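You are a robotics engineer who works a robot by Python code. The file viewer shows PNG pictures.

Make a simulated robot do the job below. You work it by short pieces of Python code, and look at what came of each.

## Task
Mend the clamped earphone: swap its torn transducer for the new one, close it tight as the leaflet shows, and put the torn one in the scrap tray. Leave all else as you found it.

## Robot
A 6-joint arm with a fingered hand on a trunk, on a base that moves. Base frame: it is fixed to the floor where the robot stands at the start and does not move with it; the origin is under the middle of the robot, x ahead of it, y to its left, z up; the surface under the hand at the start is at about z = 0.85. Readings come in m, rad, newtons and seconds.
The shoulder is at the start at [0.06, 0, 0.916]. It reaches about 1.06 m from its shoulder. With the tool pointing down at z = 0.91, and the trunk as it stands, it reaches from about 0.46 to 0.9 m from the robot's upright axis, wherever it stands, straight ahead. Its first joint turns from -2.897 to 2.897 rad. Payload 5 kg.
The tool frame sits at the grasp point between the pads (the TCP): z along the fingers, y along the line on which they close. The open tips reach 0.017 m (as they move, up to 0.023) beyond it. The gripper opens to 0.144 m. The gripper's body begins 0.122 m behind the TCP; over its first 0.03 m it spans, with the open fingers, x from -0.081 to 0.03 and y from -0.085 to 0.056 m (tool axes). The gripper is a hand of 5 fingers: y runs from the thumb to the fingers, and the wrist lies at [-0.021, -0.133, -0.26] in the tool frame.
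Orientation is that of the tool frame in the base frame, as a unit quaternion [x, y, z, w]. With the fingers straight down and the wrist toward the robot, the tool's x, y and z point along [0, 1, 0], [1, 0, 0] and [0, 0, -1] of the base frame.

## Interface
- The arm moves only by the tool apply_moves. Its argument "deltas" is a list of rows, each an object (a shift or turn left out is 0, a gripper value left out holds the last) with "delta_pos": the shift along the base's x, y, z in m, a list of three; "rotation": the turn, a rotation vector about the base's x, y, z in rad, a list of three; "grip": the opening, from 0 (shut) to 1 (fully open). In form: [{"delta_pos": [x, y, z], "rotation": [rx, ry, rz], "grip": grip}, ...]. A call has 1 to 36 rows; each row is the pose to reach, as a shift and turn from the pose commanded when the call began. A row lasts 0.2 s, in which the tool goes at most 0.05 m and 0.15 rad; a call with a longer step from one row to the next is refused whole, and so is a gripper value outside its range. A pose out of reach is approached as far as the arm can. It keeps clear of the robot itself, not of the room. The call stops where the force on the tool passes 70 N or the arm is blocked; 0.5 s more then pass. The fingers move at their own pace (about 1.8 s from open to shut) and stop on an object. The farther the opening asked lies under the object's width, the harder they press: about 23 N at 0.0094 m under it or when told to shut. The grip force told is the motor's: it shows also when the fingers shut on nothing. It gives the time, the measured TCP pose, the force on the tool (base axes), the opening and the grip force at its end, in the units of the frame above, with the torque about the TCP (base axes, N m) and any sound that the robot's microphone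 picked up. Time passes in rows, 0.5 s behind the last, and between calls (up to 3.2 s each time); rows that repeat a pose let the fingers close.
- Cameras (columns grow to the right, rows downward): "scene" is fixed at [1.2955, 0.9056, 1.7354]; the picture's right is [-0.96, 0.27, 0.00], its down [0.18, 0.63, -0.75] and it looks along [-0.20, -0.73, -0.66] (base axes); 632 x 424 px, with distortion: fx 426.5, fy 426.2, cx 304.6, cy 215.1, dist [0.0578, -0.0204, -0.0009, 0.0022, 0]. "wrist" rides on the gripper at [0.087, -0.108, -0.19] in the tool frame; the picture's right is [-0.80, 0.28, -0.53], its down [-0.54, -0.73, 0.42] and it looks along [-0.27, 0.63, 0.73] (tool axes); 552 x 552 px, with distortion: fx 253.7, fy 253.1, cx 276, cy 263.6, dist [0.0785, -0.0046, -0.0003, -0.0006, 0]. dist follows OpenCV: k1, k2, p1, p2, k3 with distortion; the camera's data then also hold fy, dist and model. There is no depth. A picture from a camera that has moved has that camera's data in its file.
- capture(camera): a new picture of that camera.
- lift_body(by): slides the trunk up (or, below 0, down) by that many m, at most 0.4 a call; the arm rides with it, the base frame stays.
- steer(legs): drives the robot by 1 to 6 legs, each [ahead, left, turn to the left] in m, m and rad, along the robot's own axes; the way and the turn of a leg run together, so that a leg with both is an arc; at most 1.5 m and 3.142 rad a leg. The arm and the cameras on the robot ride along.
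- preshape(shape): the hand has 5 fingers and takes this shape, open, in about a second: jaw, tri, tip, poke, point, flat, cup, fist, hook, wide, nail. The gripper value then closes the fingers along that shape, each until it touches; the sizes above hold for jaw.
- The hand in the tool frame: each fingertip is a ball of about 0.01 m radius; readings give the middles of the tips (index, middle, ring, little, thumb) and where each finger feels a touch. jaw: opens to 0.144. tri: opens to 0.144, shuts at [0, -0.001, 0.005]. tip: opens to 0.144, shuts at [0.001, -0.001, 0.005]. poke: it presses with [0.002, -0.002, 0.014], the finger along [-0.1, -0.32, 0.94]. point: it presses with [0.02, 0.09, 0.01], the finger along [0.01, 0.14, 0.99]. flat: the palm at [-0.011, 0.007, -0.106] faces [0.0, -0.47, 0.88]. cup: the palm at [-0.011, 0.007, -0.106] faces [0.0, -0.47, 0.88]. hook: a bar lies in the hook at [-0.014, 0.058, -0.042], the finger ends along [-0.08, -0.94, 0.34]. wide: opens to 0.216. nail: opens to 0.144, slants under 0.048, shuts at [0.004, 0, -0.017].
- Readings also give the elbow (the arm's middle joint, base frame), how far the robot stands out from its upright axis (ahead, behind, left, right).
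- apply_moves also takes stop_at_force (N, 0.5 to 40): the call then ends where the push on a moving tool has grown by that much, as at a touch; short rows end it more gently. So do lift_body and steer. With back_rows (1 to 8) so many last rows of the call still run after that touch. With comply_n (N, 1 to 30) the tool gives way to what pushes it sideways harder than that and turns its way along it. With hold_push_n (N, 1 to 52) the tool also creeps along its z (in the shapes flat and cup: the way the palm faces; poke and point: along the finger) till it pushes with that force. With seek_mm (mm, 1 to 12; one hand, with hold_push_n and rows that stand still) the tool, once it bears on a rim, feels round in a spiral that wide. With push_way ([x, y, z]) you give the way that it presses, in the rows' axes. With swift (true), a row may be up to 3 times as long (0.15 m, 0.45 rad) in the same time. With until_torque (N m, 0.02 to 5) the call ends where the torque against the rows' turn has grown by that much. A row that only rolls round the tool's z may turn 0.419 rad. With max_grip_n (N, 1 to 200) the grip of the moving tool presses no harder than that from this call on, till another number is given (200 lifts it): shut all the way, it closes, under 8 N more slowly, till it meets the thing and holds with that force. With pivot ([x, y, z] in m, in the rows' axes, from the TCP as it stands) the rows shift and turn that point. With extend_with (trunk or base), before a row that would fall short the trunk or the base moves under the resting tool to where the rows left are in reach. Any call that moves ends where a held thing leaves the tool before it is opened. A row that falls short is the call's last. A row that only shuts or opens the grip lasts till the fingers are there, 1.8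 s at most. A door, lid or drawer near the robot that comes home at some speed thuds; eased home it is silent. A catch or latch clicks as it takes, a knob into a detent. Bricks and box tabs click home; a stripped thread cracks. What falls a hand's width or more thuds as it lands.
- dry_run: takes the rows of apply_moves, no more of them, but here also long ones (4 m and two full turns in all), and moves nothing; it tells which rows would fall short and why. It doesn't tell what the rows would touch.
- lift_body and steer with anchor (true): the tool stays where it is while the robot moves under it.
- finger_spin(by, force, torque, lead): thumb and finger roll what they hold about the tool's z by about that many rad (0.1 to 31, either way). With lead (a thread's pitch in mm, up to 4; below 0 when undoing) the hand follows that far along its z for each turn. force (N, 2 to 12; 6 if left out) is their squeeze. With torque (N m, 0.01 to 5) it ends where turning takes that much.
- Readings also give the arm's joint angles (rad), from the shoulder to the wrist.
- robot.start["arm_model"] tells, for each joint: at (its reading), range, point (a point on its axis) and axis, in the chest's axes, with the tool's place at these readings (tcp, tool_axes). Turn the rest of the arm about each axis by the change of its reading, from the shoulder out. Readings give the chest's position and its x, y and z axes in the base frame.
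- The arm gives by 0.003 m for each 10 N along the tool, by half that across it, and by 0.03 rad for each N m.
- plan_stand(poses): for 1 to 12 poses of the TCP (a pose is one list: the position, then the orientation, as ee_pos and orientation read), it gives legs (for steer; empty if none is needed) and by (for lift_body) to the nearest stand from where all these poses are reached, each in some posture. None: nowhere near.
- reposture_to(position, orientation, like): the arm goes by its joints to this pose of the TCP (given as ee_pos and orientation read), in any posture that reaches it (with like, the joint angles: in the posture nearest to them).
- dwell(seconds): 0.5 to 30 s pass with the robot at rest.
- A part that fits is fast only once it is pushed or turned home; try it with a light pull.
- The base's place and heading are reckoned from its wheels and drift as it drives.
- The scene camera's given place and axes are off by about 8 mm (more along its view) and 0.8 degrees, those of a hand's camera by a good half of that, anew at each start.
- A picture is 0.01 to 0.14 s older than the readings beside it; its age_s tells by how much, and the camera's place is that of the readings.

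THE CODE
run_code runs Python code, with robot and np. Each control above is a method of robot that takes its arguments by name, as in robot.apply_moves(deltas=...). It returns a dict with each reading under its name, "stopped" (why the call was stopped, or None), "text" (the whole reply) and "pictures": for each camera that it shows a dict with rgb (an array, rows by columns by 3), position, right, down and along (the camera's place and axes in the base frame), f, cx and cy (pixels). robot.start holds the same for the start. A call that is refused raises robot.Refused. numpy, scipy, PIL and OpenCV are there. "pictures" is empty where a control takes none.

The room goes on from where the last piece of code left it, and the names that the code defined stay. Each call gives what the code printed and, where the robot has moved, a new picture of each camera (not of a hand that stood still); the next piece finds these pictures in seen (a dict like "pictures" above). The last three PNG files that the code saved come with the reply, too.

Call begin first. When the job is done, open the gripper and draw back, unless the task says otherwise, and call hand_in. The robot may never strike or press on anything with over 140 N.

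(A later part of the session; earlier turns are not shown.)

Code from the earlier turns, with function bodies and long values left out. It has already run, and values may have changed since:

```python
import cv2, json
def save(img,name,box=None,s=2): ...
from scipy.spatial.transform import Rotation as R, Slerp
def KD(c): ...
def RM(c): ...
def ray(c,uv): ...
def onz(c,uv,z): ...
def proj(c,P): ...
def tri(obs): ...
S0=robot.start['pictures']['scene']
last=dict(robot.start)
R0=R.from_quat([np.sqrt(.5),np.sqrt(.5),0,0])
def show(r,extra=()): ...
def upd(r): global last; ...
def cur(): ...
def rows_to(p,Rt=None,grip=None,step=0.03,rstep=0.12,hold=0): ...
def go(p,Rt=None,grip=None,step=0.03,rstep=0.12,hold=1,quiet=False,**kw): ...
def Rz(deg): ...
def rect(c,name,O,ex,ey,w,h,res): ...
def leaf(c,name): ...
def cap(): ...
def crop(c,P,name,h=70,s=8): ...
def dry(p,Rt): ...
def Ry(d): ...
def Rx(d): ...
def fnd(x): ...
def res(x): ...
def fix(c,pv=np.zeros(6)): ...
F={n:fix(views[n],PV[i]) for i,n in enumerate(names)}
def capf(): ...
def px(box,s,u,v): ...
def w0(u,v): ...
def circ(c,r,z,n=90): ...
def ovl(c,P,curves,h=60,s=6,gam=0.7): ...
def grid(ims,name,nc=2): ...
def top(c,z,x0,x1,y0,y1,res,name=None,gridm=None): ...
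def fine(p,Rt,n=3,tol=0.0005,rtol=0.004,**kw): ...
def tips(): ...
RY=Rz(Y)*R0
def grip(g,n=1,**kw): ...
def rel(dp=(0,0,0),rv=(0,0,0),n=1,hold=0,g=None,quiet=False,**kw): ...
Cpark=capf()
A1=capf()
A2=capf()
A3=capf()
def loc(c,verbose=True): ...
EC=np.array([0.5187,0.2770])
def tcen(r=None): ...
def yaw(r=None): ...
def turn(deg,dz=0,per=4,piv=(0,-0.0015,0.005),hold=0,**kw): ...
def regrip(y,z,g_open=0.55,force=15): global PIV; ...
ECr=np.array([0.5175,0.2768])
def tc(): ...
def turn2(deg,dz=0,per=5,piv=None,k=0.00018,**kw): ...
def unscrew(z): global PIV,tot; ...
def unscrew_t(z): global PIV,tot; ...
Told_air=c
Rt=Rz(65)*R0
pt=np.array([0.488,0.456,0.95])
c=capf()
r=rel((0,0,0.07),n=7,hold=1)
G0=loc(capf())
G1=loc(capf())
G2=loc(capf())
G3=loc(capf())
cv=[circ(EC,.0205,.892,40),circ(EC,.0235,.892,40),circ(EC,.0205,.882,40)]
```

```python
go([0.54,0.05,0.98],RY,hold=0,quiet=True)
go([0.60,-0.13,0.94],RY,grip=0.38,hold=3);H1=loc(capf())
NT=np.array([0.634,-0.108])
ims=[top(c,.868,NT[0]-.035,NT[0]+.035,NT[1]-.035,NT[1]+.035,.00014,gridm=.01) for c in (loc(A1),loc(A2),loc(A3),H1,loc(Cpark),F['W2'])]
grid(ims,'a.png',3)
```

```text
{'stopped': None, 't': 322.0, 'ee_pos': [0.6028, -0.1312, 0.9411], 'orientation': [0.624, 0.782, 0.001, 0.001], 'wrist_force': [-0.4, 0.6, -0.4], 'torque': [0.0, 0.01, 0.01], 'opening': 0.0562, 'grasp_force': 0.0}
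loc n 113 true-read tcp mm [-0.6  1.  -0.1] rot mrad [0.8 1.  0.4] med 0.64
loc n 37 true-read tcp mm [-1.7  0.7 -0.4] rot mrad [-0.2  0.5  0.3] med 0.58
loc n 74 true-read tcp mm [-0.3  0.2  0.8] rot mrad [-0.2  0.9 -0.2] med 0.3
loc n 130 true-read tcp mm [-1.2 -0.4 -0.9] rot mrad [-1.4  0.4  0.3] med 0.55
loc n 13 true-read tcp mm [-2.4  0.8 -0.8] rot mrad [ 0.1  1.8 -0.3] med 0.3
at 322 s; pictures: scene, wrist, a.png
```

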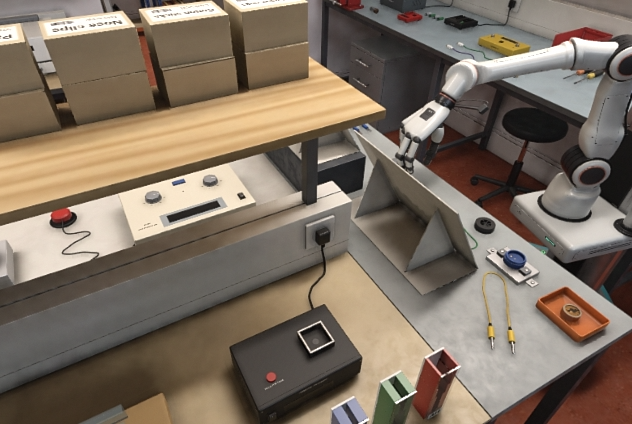

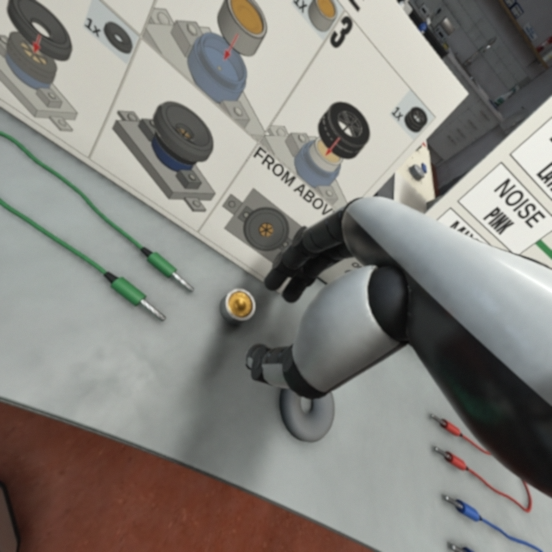

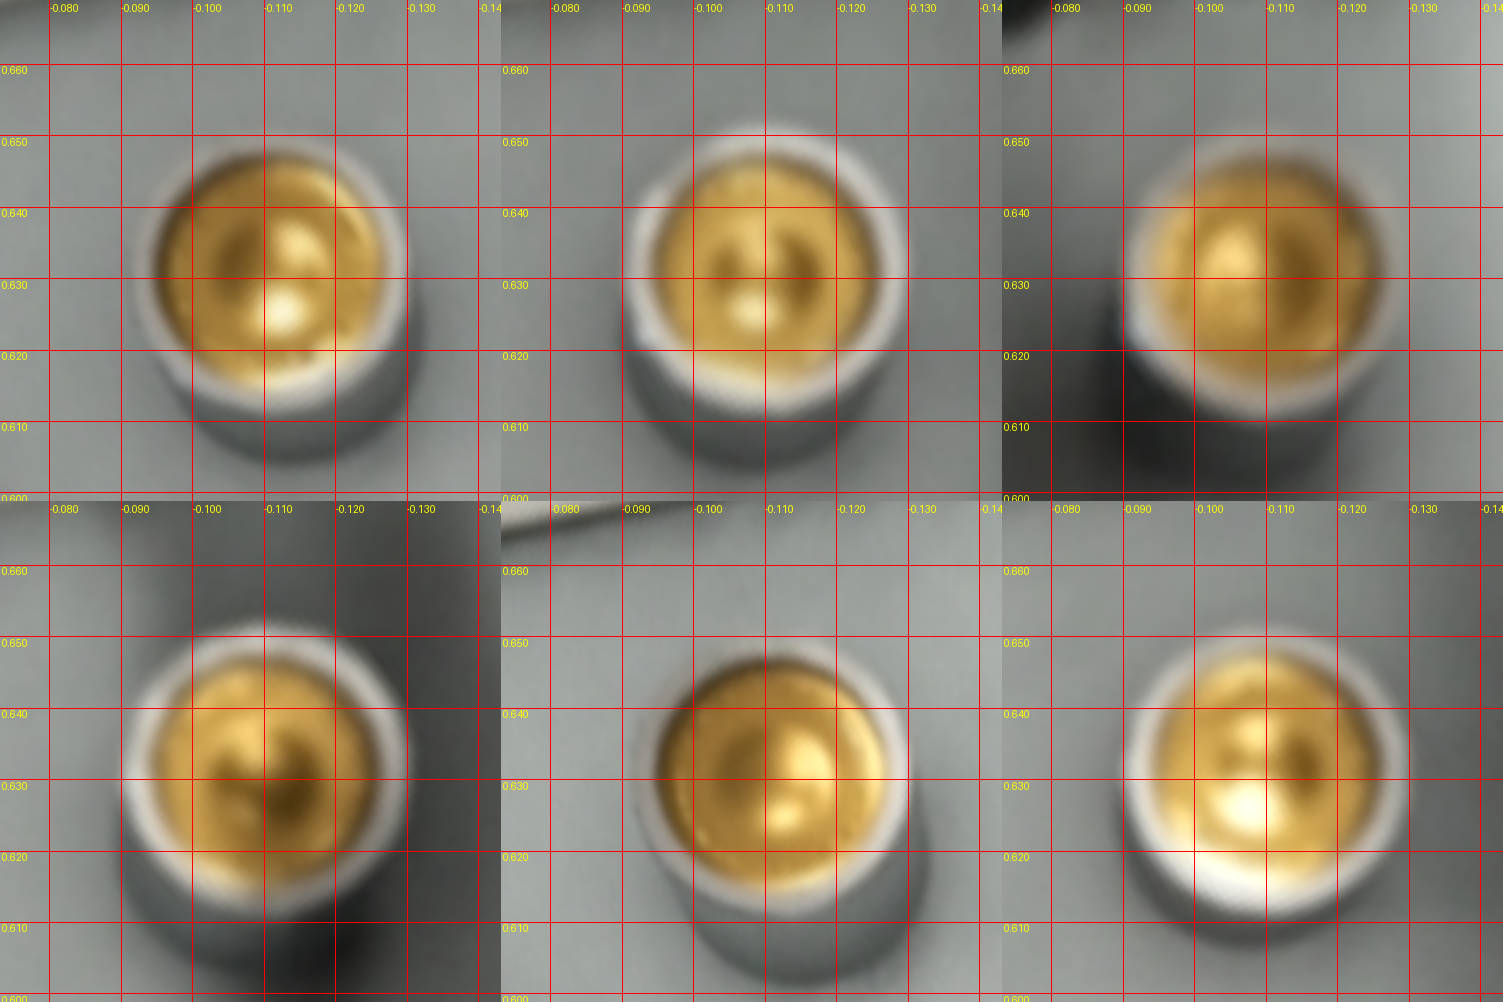

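```python
NT=np.array([0.631,-0.110])
pt=np.r_[NT,0.8715]+RY.apply([0,0.0015,0])
go(pt+[0,0,.03],RY,hold=2,step=0.015)
c=loc(capf());print(c['tp']-pt)
r=go(pt,RY,step=0.004,stop_at_force=3)
fine(pt,RY,n=2,tol=0.0012,rtol=0.012)
c=loc(capf());print(c['tp'],c['tp']+c['tR'].apply(np.array(last['fingertips'])[[0,1,4]]))
grid([ovl(c,[*NT,.868],[circ(NT,.0197,.868),tips()],h=70,s=7)],'a.png',1)
```

```text
{'stopped': None, 't': 323.5, 'ee_pos': [0.6289, -0.1099, 0.9012], 'orientation': [0.624, 0.782, 0.001, 0.002], 'wrist_force': [0.1, 0.0, 0.1], 'torque': [0.0, 0.0, 0.02], 'opening': 0.0562, 'grasp_force': 0.1}
loc n 61 true-read tcp mm [-0.4 -0.6 -0.7] rot mrad [-1.4  3.3 -0.8] med 0.6
[-0.004  -0.0009  0.029 ]
{'stopped': None, 't': 325.7, 'ee_pos': [0.6344, -0.1086, 0.8712], 'orientation': [0.627, 0.779, 0.0, 0.001], 'wrist_force': [-0.7, -0.4, 0.7], 'torque': [0.02, -0.07, 0.0], 'opening': 0.0549, 'grasp_force': 0.1}
err [0.9361 0.9728 0.3   ] [-1.2505 -1.5609 -4.5317] [-0.9, 1.2, -0.4]
loc n 53 true-read tcp mm [-3.4 -0.7 -1.8] rot mrad [ 4.  -1.1 -1.3] med 0.69
[ 0.63   -0.1094  0.87  ] [[ 0.6632 -0.0899  0.8645]
 [ 0.6692 -0.1132  0.8654]
 [ 0.5932 -0.1175  0.8655]]
at 327 s; pictures: scene, wrist, a.png
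```

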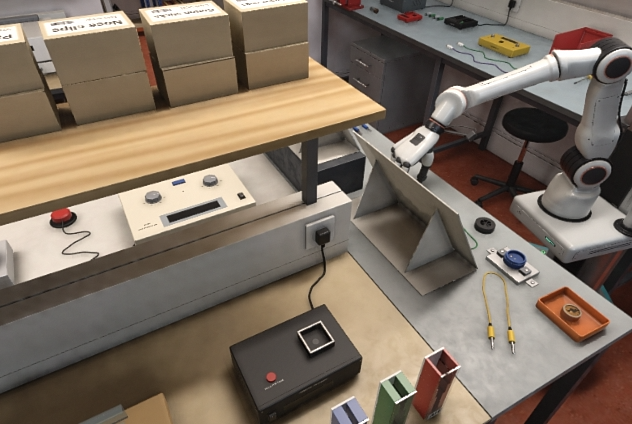

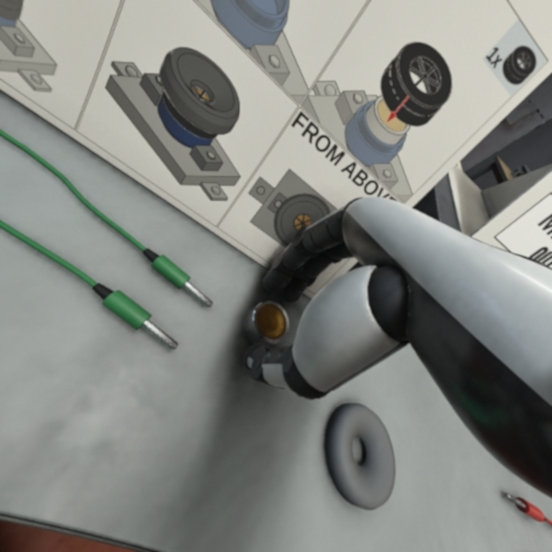

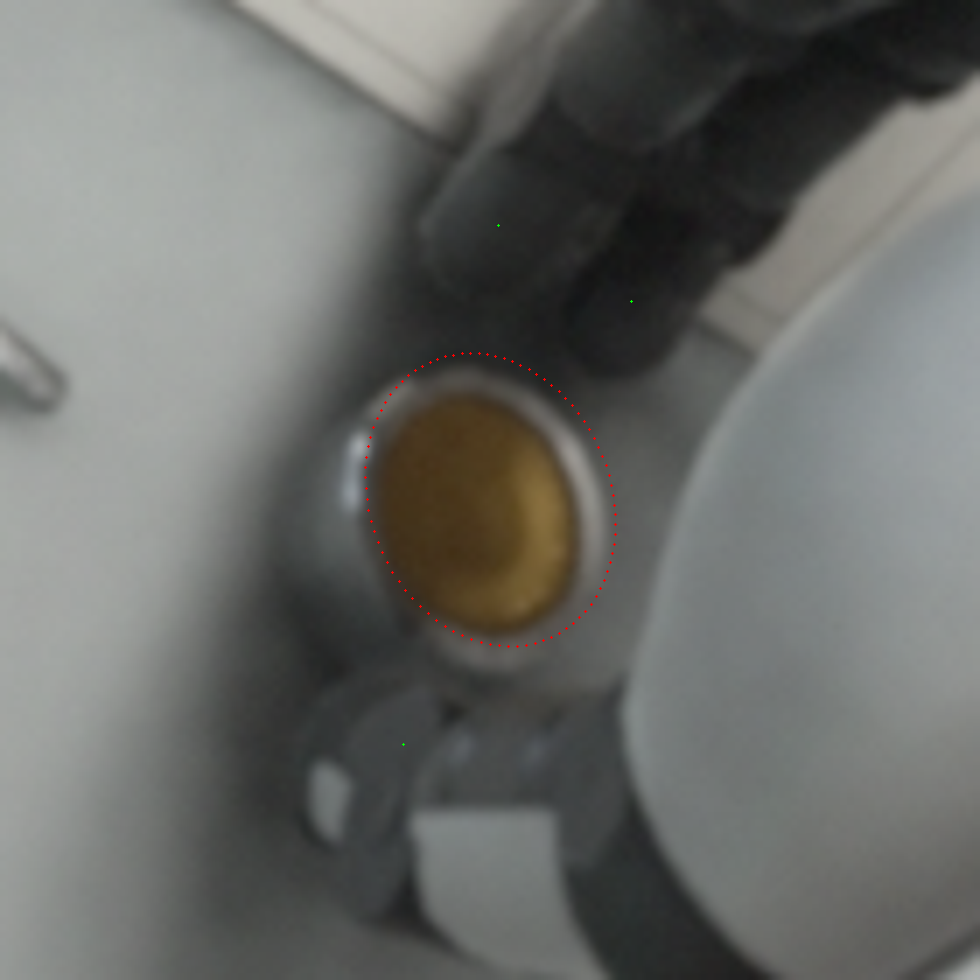

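```python
S=seen['scene']['rgb'].astype(float);S_0=S0['rgb'].astype(float)
S*=S_0.mean()/S.mean()
d=np.clip(128+(S-S_0)*3,0,255).astype(np.uint8)
save(d,'a.png',(330,100,632,400),4)
c0=capf()
grid([ovl(c0,[*NT,.868],[circ(NT,.0197,.868),tips()],h=70,s=7)],'b.png',1)
```

```text
at 327 s; pictures: a.png, b.png
```

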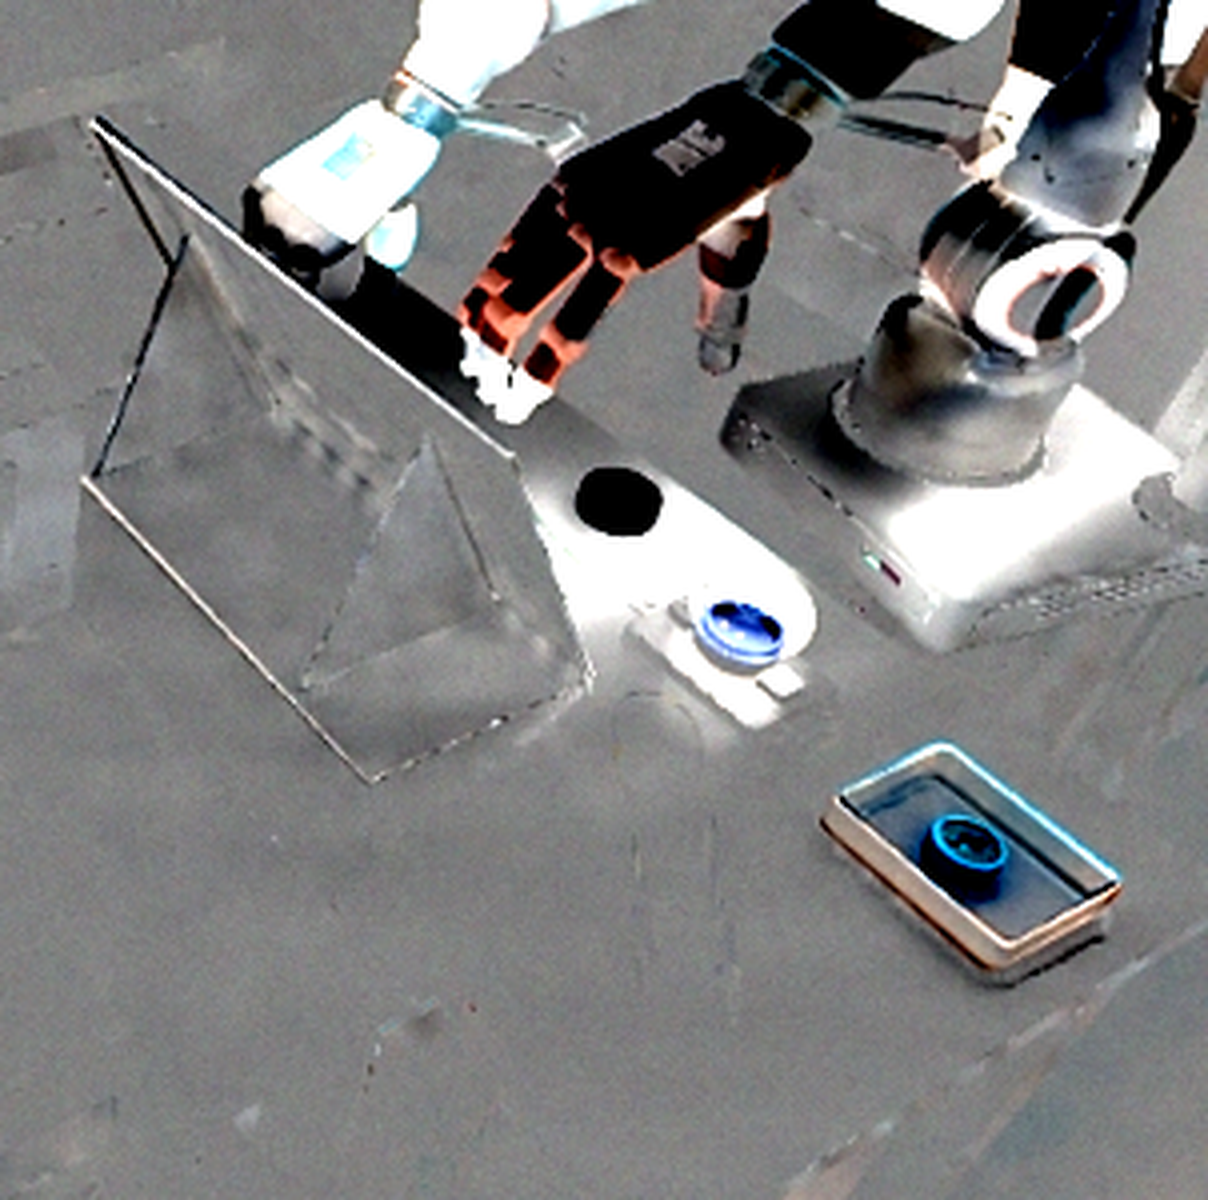

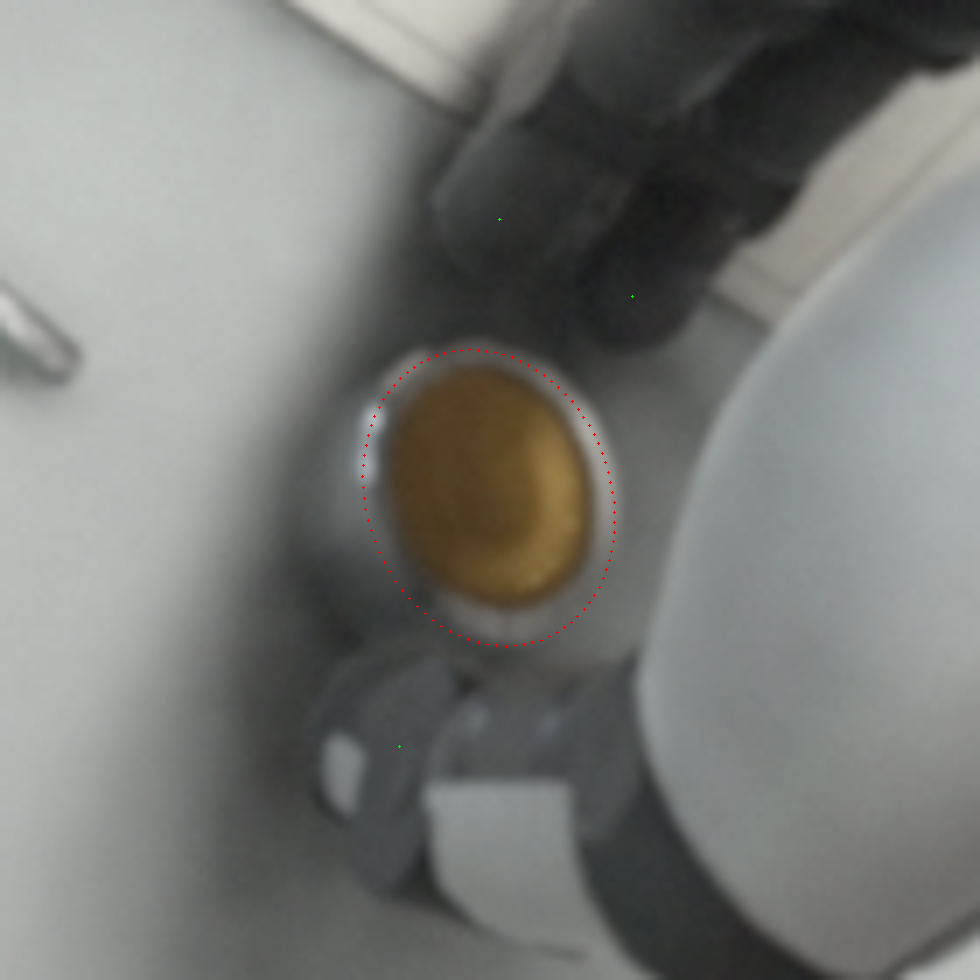

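```python
r=grip(0.0,6,max_grip_n=8);print(r['touch'],r['fingertips'],r.get('mean force'))
c0=capf();N_on=c0
grid([ovl(c0,[*NT,.868],[circ(NT,.0197,.868),tips()],h=70,s=7)],'b.png',1)
```

```text
{'stopped': None, 't': 330.1, 'ee_pos': [0.6334, -0.1091, 0.8719], 'orientation': [0.627, 0.779, 0.0, 0.001], 'wrist_force': [-0.1, -0.3, 0.4], 'torque': [-0.02, 0.0, 0.02], 'opening': 0.0326, 'grasp_force': 7.6}
[[0.0097, 0.0176, 0.004], [-0.0082, 0.0184, 0.0046], None, None, [0.001, -0.0193, 0.0037]] [[0.0138, 0.025, 0.0054], [-0.0117, 0.0252, 0.0051], [-0.0363, -0.0066, -0.0935], [-0.0523, -0.0084, -0.101], [-0.0006, -0.0285, 0.0041]] [-0.11, 0.07, 0.28]
at 330 s; pictures: scene, wrist, b.png
```

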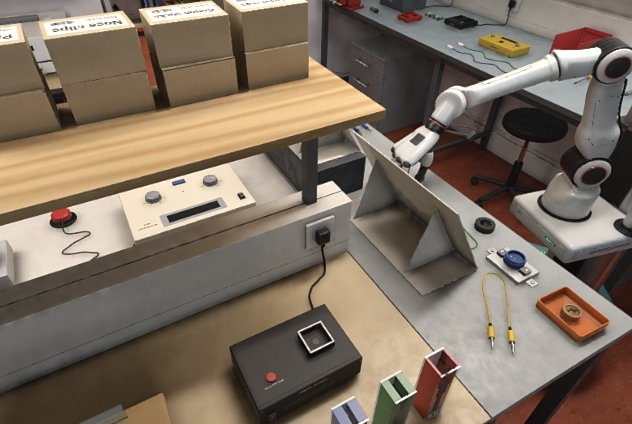

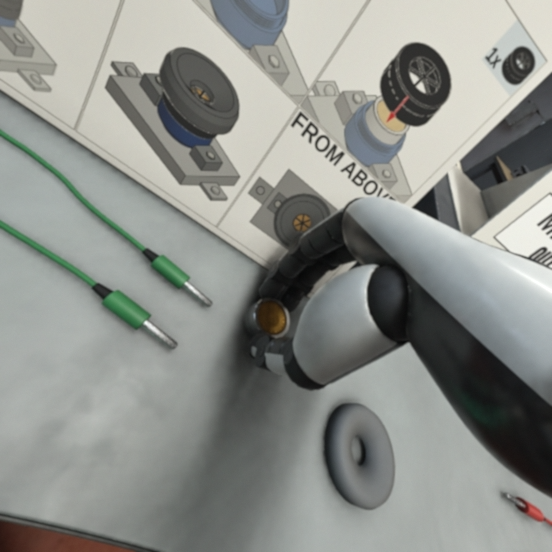

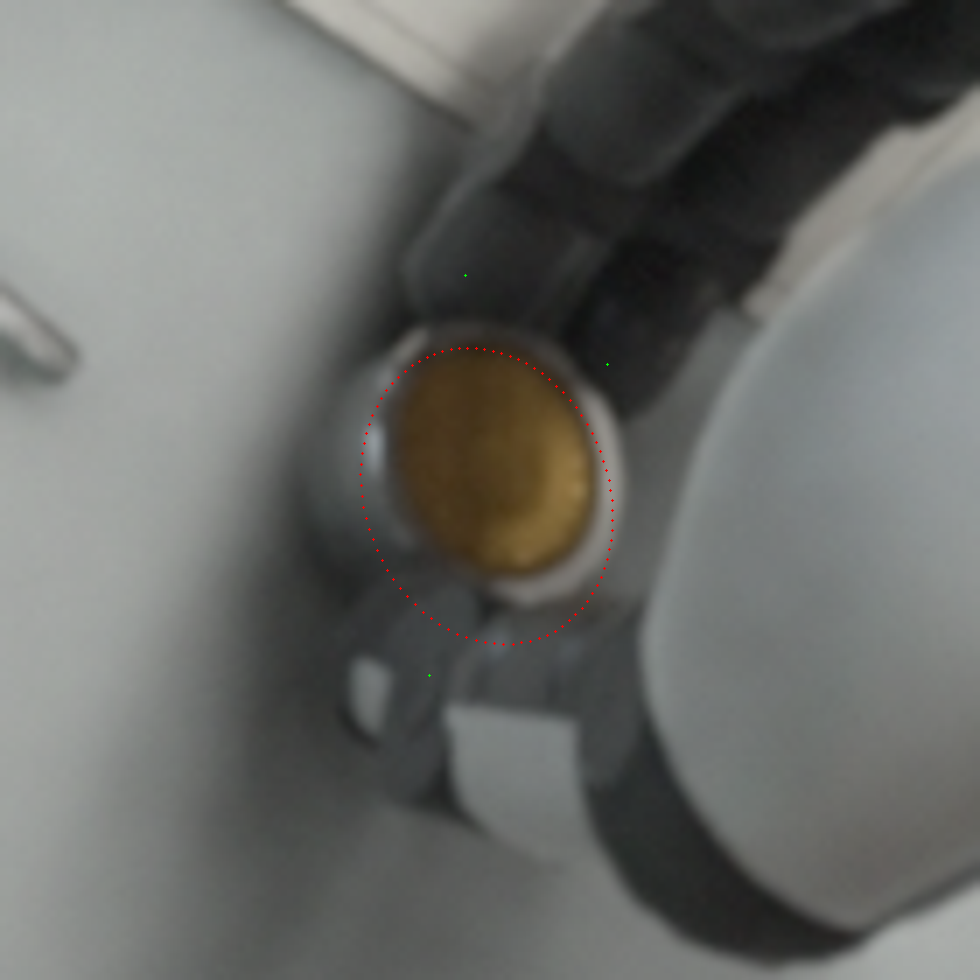

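```python
grip(0.0,2,max_grip_n=11)
r=rel((-0.001,0,0.01),n=3);r=rel((-0.02,0,0.06),n=5);print(r['touch'])
go([0.54,0.08,0.96],RY,step=0.025,hold=0,quiet=True)
go([0.50,0.22,0.95],RY,step=0.025,hold=3);J1=capf()
go([*ECr,0.925],RY,step=0.012,hold=3);J2=capf()
TC=[]
for i in range(5):
    upd(robot.dwell(seconds=0.5));TC.append(tc())
print(np.mean(TC,0),np.std(TC,0),last['touch'],last['fingertips'])
J2l=loc(J2)
grid([ovl(c,[*EC,.9],[circ(EC,.0205,.892),circ(EC,.0235,.892)],h=55,s=7) for c in (J2,J2l)],'a.png',2)
```

```text
{'stopped': None, 't': 330.6, 'ee_pos': [0.6334, -0.109, 0.872], 'orientation': [0.627, 0.779, 0.0, 0.001], 'wrist_force': [-0.2, 0.6, 0.0], 'torque': [0.0, 0.01, 0.0], 'opening': 0.0318, 'grasp_force': 11.0}
{'stopped': None, 't': 331.5, 'ee_pos': [0.6319, -0.1092, 0.8817], 'orientation': [0.628, 0.778, 0.0, 0.002], 'wrist_force': [-0.6, 0.4, 0.2], 'torque': [0.0, -0.02, 0.01], 'opening': 0.0319, 'grasp_force': 11.0}
{'stopped': None, 't': 332.9, 'ee_pos': [0.6119, -0.1083, 0.9435], 'orientation': [0.627, 0.779, -0.001, 0.002], 'wrist_force': [0.5, -0.6, -0.1], 'torque': [0.06, 0.01, 0.01], 'opening': 0.0319, 'grasp_force': 10.9}
[[0.0088, 0.0185, 0.0053], [-0.0086, 0.0186, 0.0053], None, None, [0.0015, -0.0201, 0.0039]]
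{'stopped': None, 't': 337.0, 'ee_pos': [0.4975, 0.2202, 0.9484], 'orientation': [0.623, 0.782, 0.001, -0.003], 'wrist_force': [0.8, 0.0, -1.0], 'torque': [-0.04, -0.01, 0.0], 'opening': 0.0329, 'grasp_force': 11.1}
{'stopped': None, 't': 339.3, 'ee_pos': [0.5186, 0.2766, 0.9256], 'orientation': [0.626, 0.78, 0.001, 0.0], 'wrist_force': [0.1, -0.3, -0.1], 'torque': [0.01, 0.01, 0.0], 'opening': 0.0332, 'grasp_force': 10.6}
[0.     0.0001 0.005 ] [0.0001 0.0002 0.    ] [[0.0087, 0.0176, 0.0054], [-0.0088, 0.0186, 0.0053], None, None, [-0.0002, -0.0201, 0.004]] [[0.0118, 0.0257, 0.0055], [-0.0126, 0.0252, 0.0047], [-0.0348, -0.0057, -0.0934], [-0.0523, -0.0084, -0.101], [0.0001, -0.0281, 0.0037]]
loc n 167 true-read tcp mm [-1.5  1.1  0.3] rot mrad [3.1 0.4 1.5] med 0.71
at 342 s; pictures: scene, wrist, a.png
```

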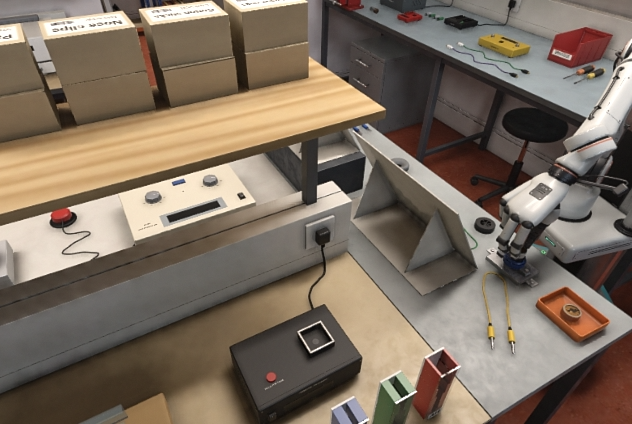

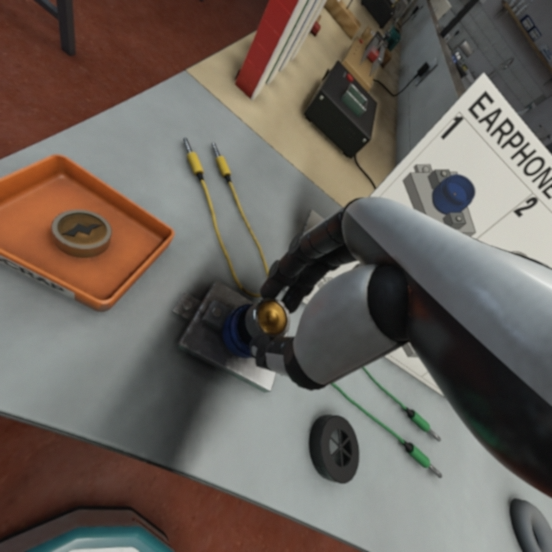

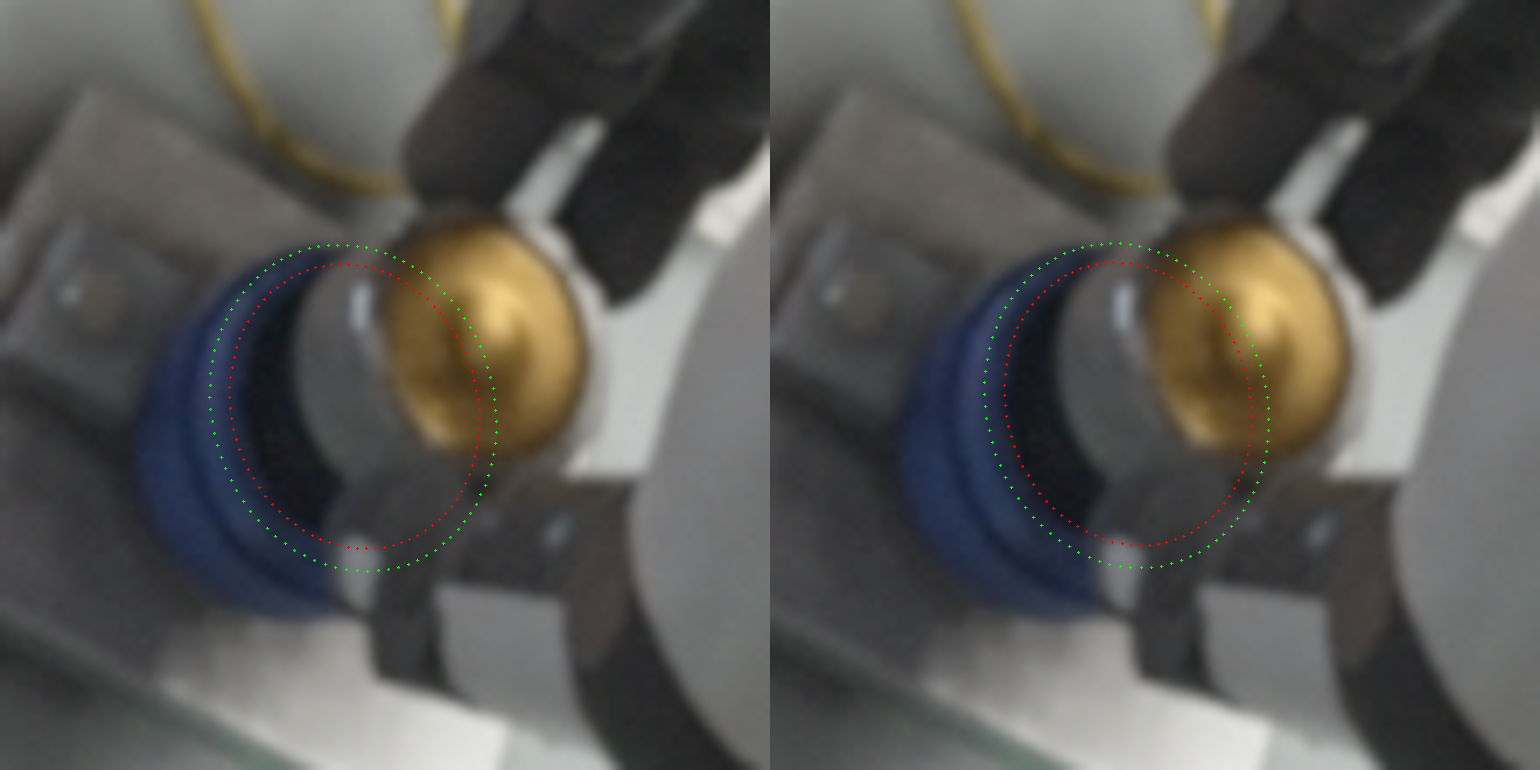

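```python
def toolc(c,ctr,r,z,n=50):
    a=np.linspace(0,2*np.pi,n);Pt=np.c_[ctr[0]+r*np.cos(a),ctr[1]+r*np.sin(a),np.full(n,z)]
    return c['ee']+R.from_quat(c['q']).apply(Pt)
def ovt(c,ctr,r,z1,z2,extra=(),h=36,s=10):
    return ovl(c,toolc(c,ctr,0,(z1+z2)/2)[0],[toolc(c,ctr,r,z1),toolc(c,ctr,r,z2)]+list(extra),h=h,s=s,gam=.6)
grid([ovt(c,(0,0.001),.0197,.0035,.0215) for c in (N_on,J1,J2)]+[ovt(Told_air,(0,-0.002),.0197,.0055,.0235)],'a.png',2)
```

```text
at 342 s; pictures: a.png
```

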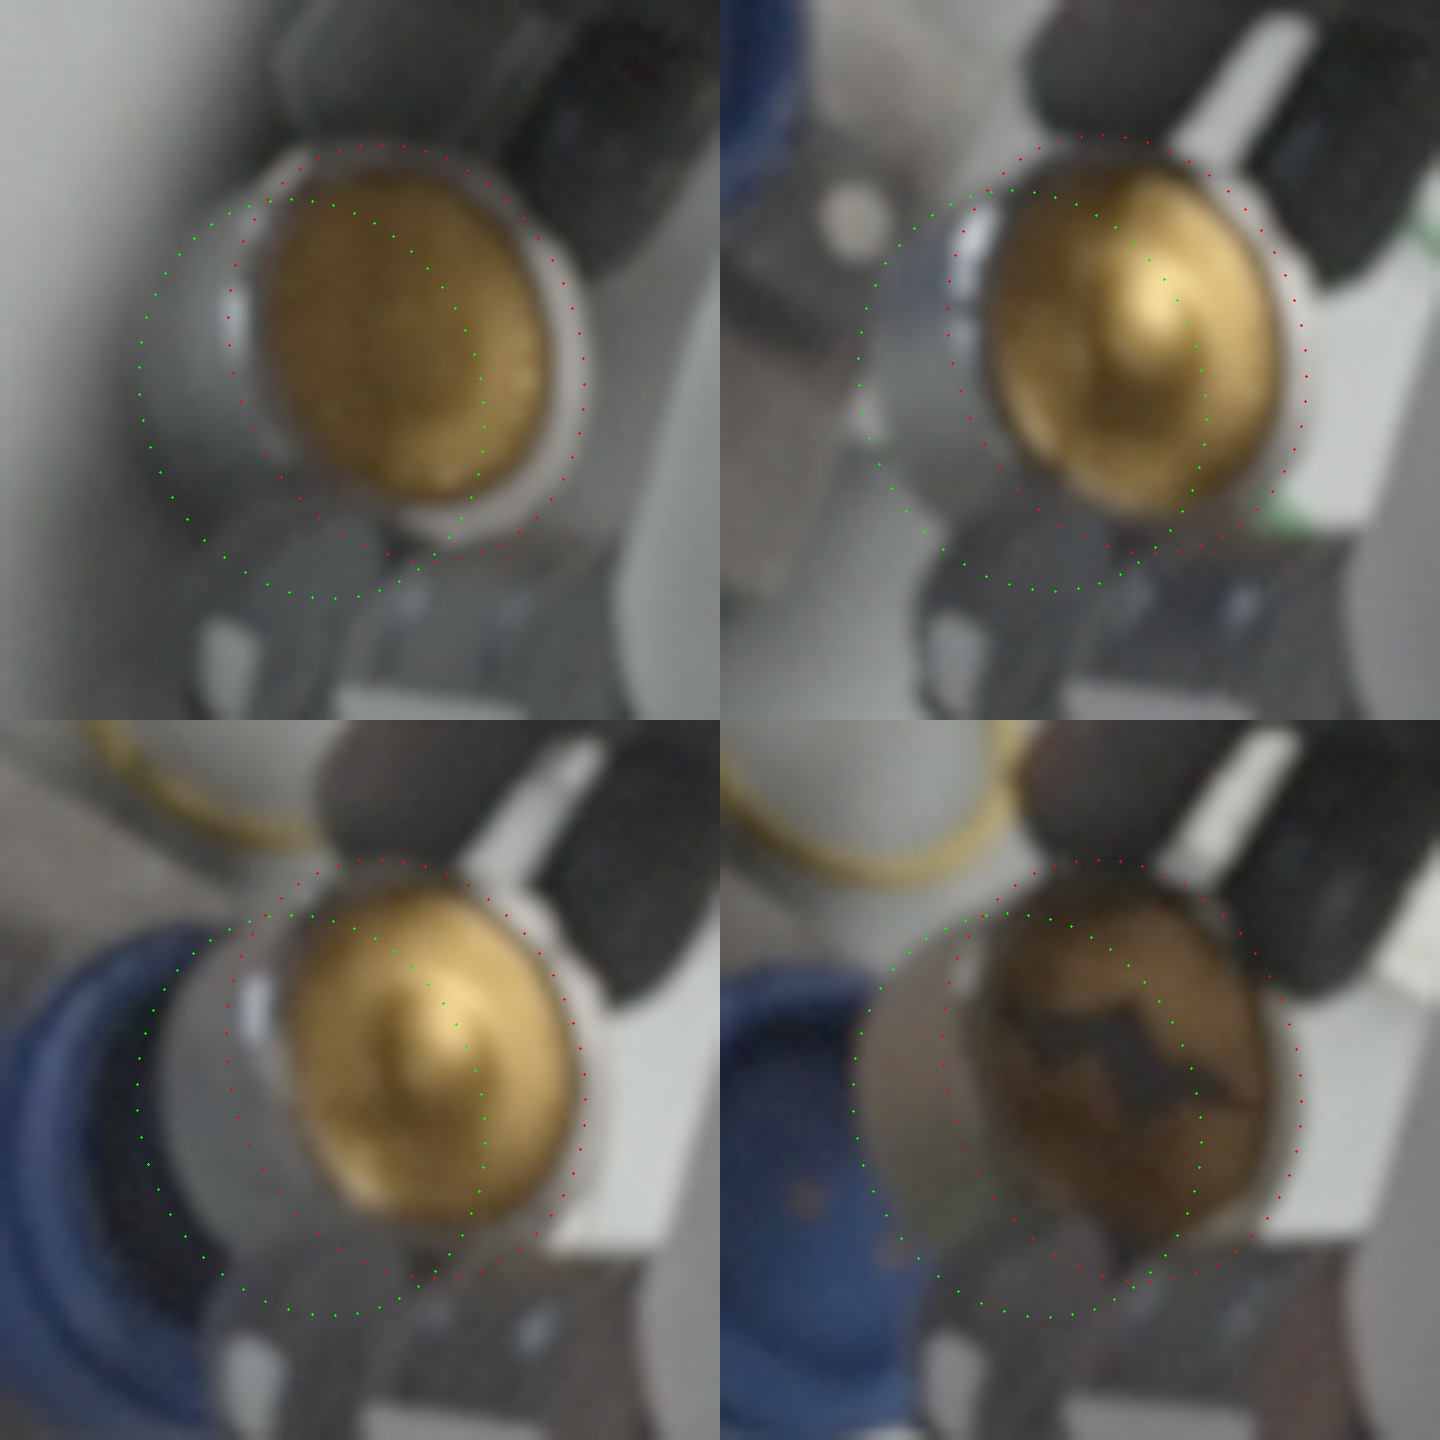

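```python
def goldc(c,z=0.0035):
    Rc=R.from_quat(c['q']);res_=0.0002
    im=rect(c,None,c['ee']+Rc.apply([-.03,-.03,z]),Rc.apply([1,0,0]),Rc.apply([0,1,0]),.06,.06,res_).astype(float)
    s=(im[...,0]-im[...,2])/(im.sum(2)+30)
    m=(s>0.10).astype(np.uint8)
    cn=max(cv2.findContours(m,cv2.RETR_EXTERNAL,cv2.CHAIN_APPROX_NONE)[0],key=cv2.contourArea)
    (a,b),(w,h),an=cv2.fitEllipse(cn)
    return np.array([a,b])*res_-.03,w*res_/2,h*res_/2
J3=capf()
for c in (N_on,J1,J2,J3): print(goldc(c))
upd(robot.dwell(seconds=2));J4=capf();print(goldc(J4),tc(),last['opening'])
```

```text
(array([0.0005, 0.0022]), 0.016088262939453125, 0.01636432800292969)
(array([-0.0006,  0.0015]), 0.016162916564941406, 0.017432693481445313)
(array([-0.0018,  0.003 ]), 0.0163920166015625, 0.01724433288574219)
(array([-0.002,  0.003]), 0.016346652221679688, 0.017305378723144534)
(array([-0.0017,  0.003 ]), 0.01608705749511719, 0.01722953338623047) [ 0.0012 -0.0001  0.005 ] 0.0322
at 344 s; pictures: scene, wrist
```

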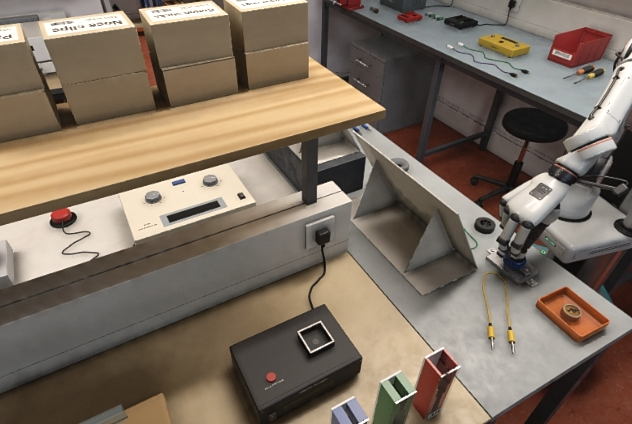

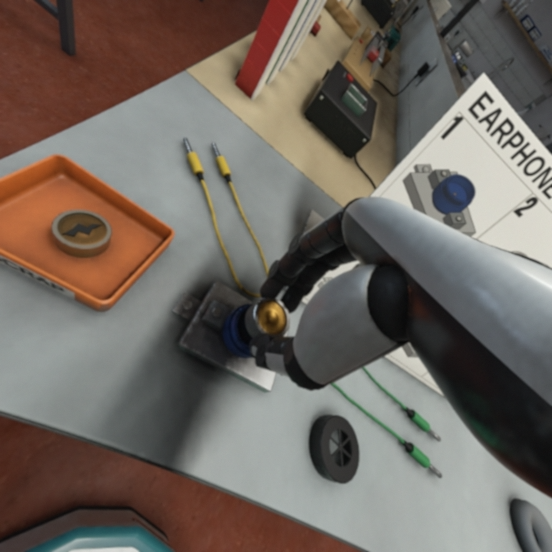

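```python
pt=np.array([0.5165,0.2774,0.917])
r=go(pt,RY,step=0.003,stop_at_force=3)
c=capf();g=goldc(c);print(g,c['ee']+R.from_quat(c['q']).apply([*g[0],.02]))
grid([ovl(c,[*EC,.895],[circ(EC,.0205,.892),circ(EC,.0235,.892),toolc(c,g[0],.0197,.0215)],h=36,s=10,gam=.6),ovl(c,[*EC,.895],[],h=36,s=10,gam=.6)],'a.png',2)
```

```text
{'stopped': None, 't': 344.9, 'ee_pos': [0.5169, 0.278, 0.918], 'orientation': [0.626, 0.78, 0.001, 0.0], 'wrist_force': [0.3, -1.2, -1.3], 'torque': [0.03, -0.01, -0.02], 'opening': 0.0322, 'grasp_force': 10.8}
(array([-0.0019,  0.0023]), 0.016161351013183594, 0.017166661071777344) [0.5196 0.2767 0.898 ]
at 345 s; pictures: scene, wrist, a.png
```

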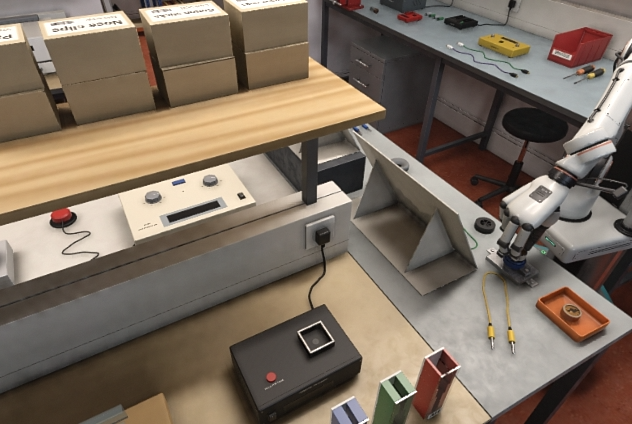

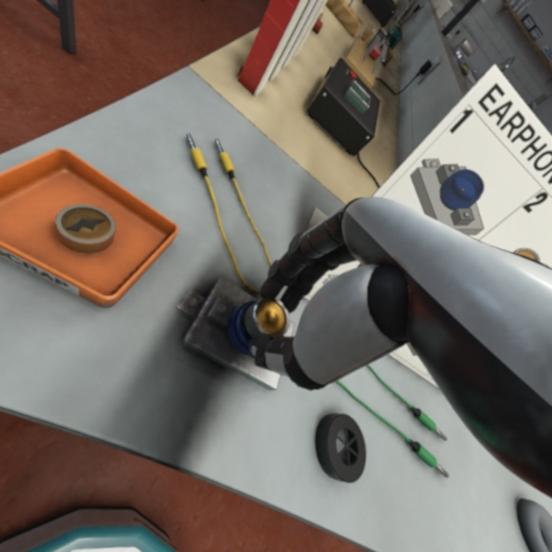

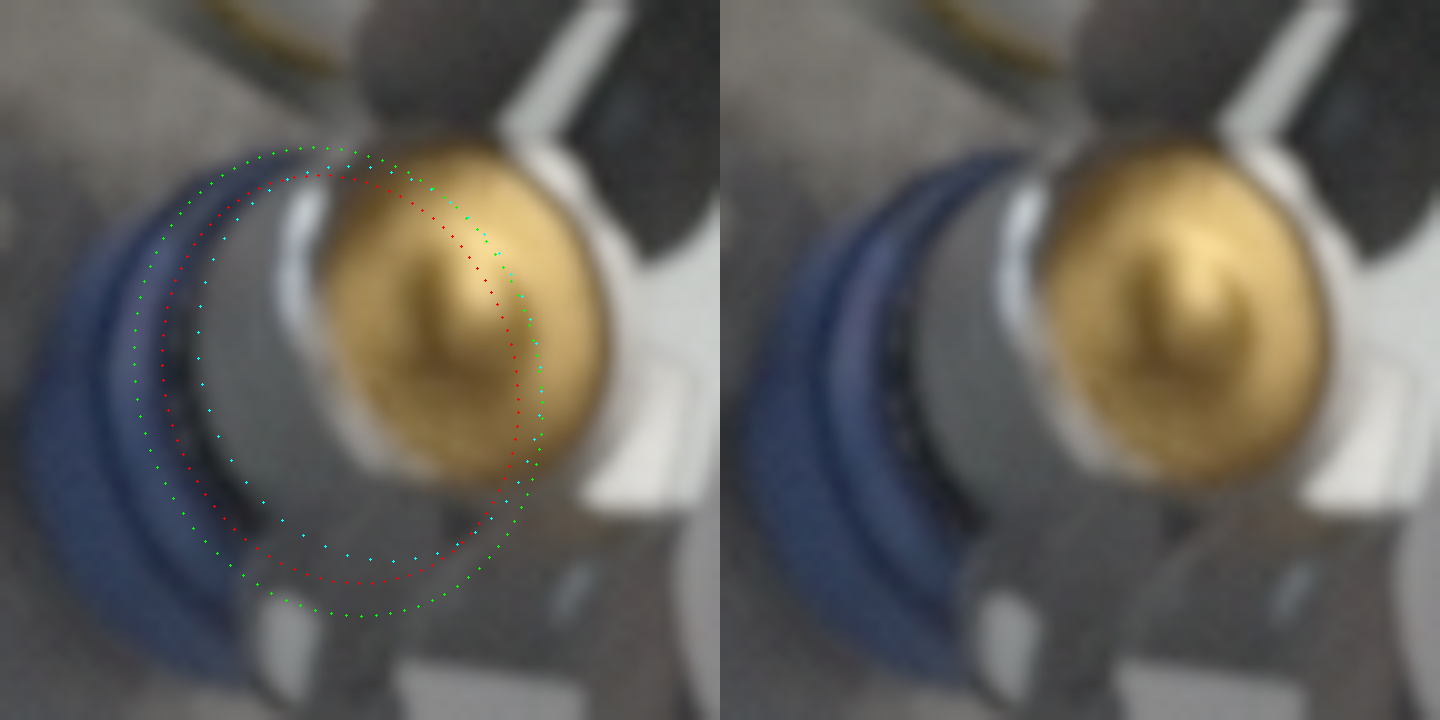

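```python
r=rel((-0.0006,0,-0.015),n=15,stop_at_force=3);print(r['touch'])
def look():
    c=capf();g=goldc(c);print('gold',g[0],c['ee']+R.from_quat(c['q']).apply([*g[0],.0035]))
    grid([ovl(c,[*EC,.895],[circ(EC,.0205,.892),circ(EC,.0235,.892),circ(EC,.0197,.900)],h=36,s=10,gam=.6),ovl(c,[*EC,.895],[],h=36,s=10,gam=.6)],'a.png',2);return c
c=look()
```

```text
{'stopped': "stopped in row 12: the force on the tool changed by as much as was asked; the commanded pose now lies on the row's line, as far along as the tool got", 't': 347.9, 'ee_pos': [0.5176, 0.276, 0.9094], 'orientation': [0.626, 0.78, -0.002, 0.002], 'wrist_force': [0.0, -0.5, -0.1], 'torque': [0.0, 0.01, 0.01], 'opening': 0.0322, 'grasp_force': 11.1}
[[0.0099, 0.0174, 0.0059], [-0.0094, 0.0177, 0.0073], None, None, [0.001, -0.0202, 0.0037]]
gold [0.0004 0.0016] [0.5191 0.2767 0.9059]
at 348 s; pictures: scene, wrist, a.png
```

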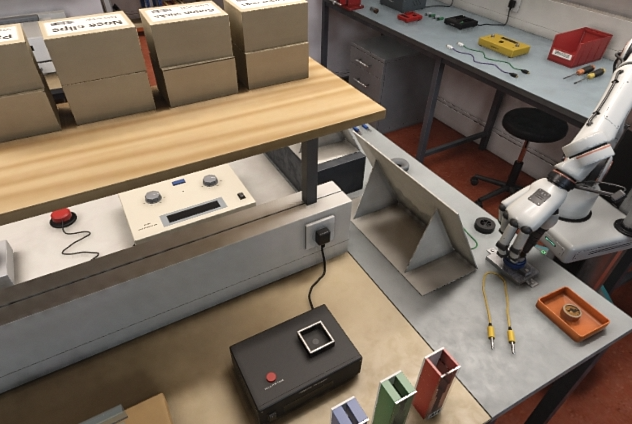

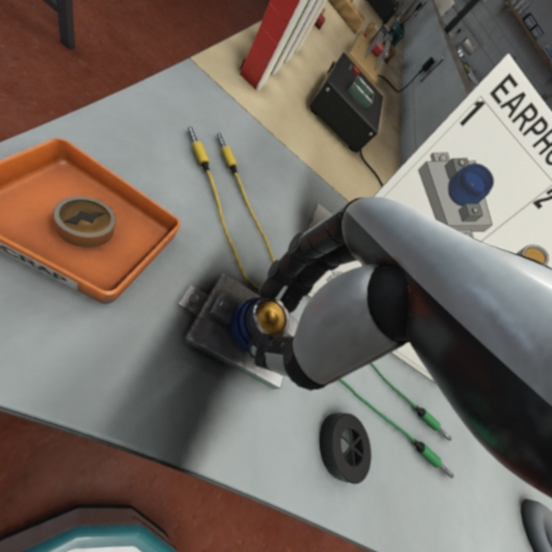

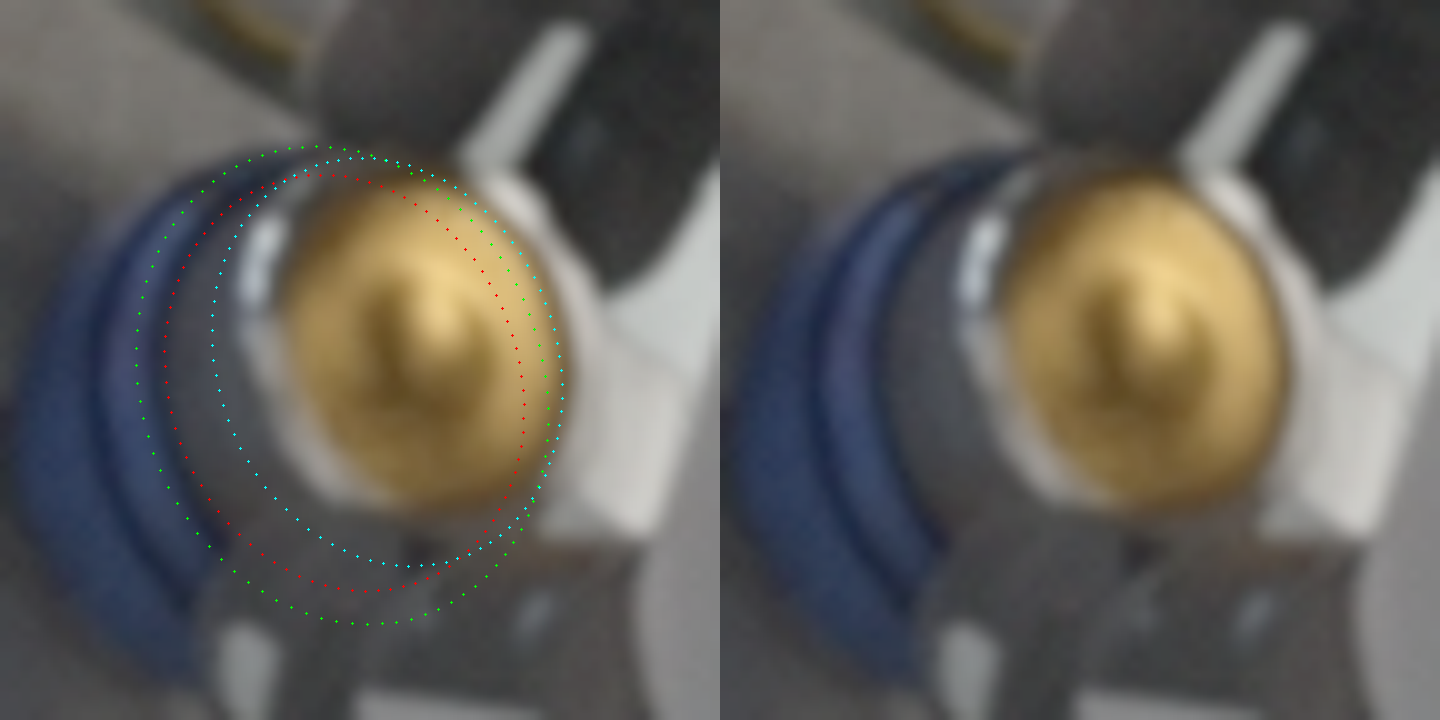

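```python
for i in range(4):
    r=rel((0,0,-0.0012),n=2,hold=2);print(r['touch'],r.get('mean force'))
    if r['mean force'][2]>3: break
c=look()
```

```text
{'stopped': None, 't': 348.8, 'ee_pos': [0.5173, 0.2758, 0.9091], 'orientation': [0.626, 0.78, -0.002, 0.002], 'wrist_force': [0.7, -0.3, 0.1], 'torque': [0.03, -0.03, 0.01], 'opening': 0.0325, 'grasp_force': 10.7}
[[0.0095, 0.0179, 0.0059], [-0.0084, 0.018, 0.0071], None, None, [0.0019, -0.0202, 0.0044]] [1.38, -0.87, 1.79]
{'stopped': None, 't': 349.8, 'ee_pos': [0.5171, 0.2768, 0.9087], 'orientation': [0.626, 0.78, -0.002, 0.002], 'wrist_force': [-0.6, 0.2, 3.6], 'torque': [0.0, -0.11, -0.03], 'opening': 0.0323, 'grasp_force': 11.0}
[[0.0103, 0.0181, 0.0058], [-0.01, 0.0184, 0.0095], None, None, [0.002, -0.0199, 0.004]] [0.0, 0.14, 3.09]
gold [ 0.0004 -0.0001] [0.5169 0.2772 0.9052]
at 350 s; pictures: scene, wrist, a.png
```

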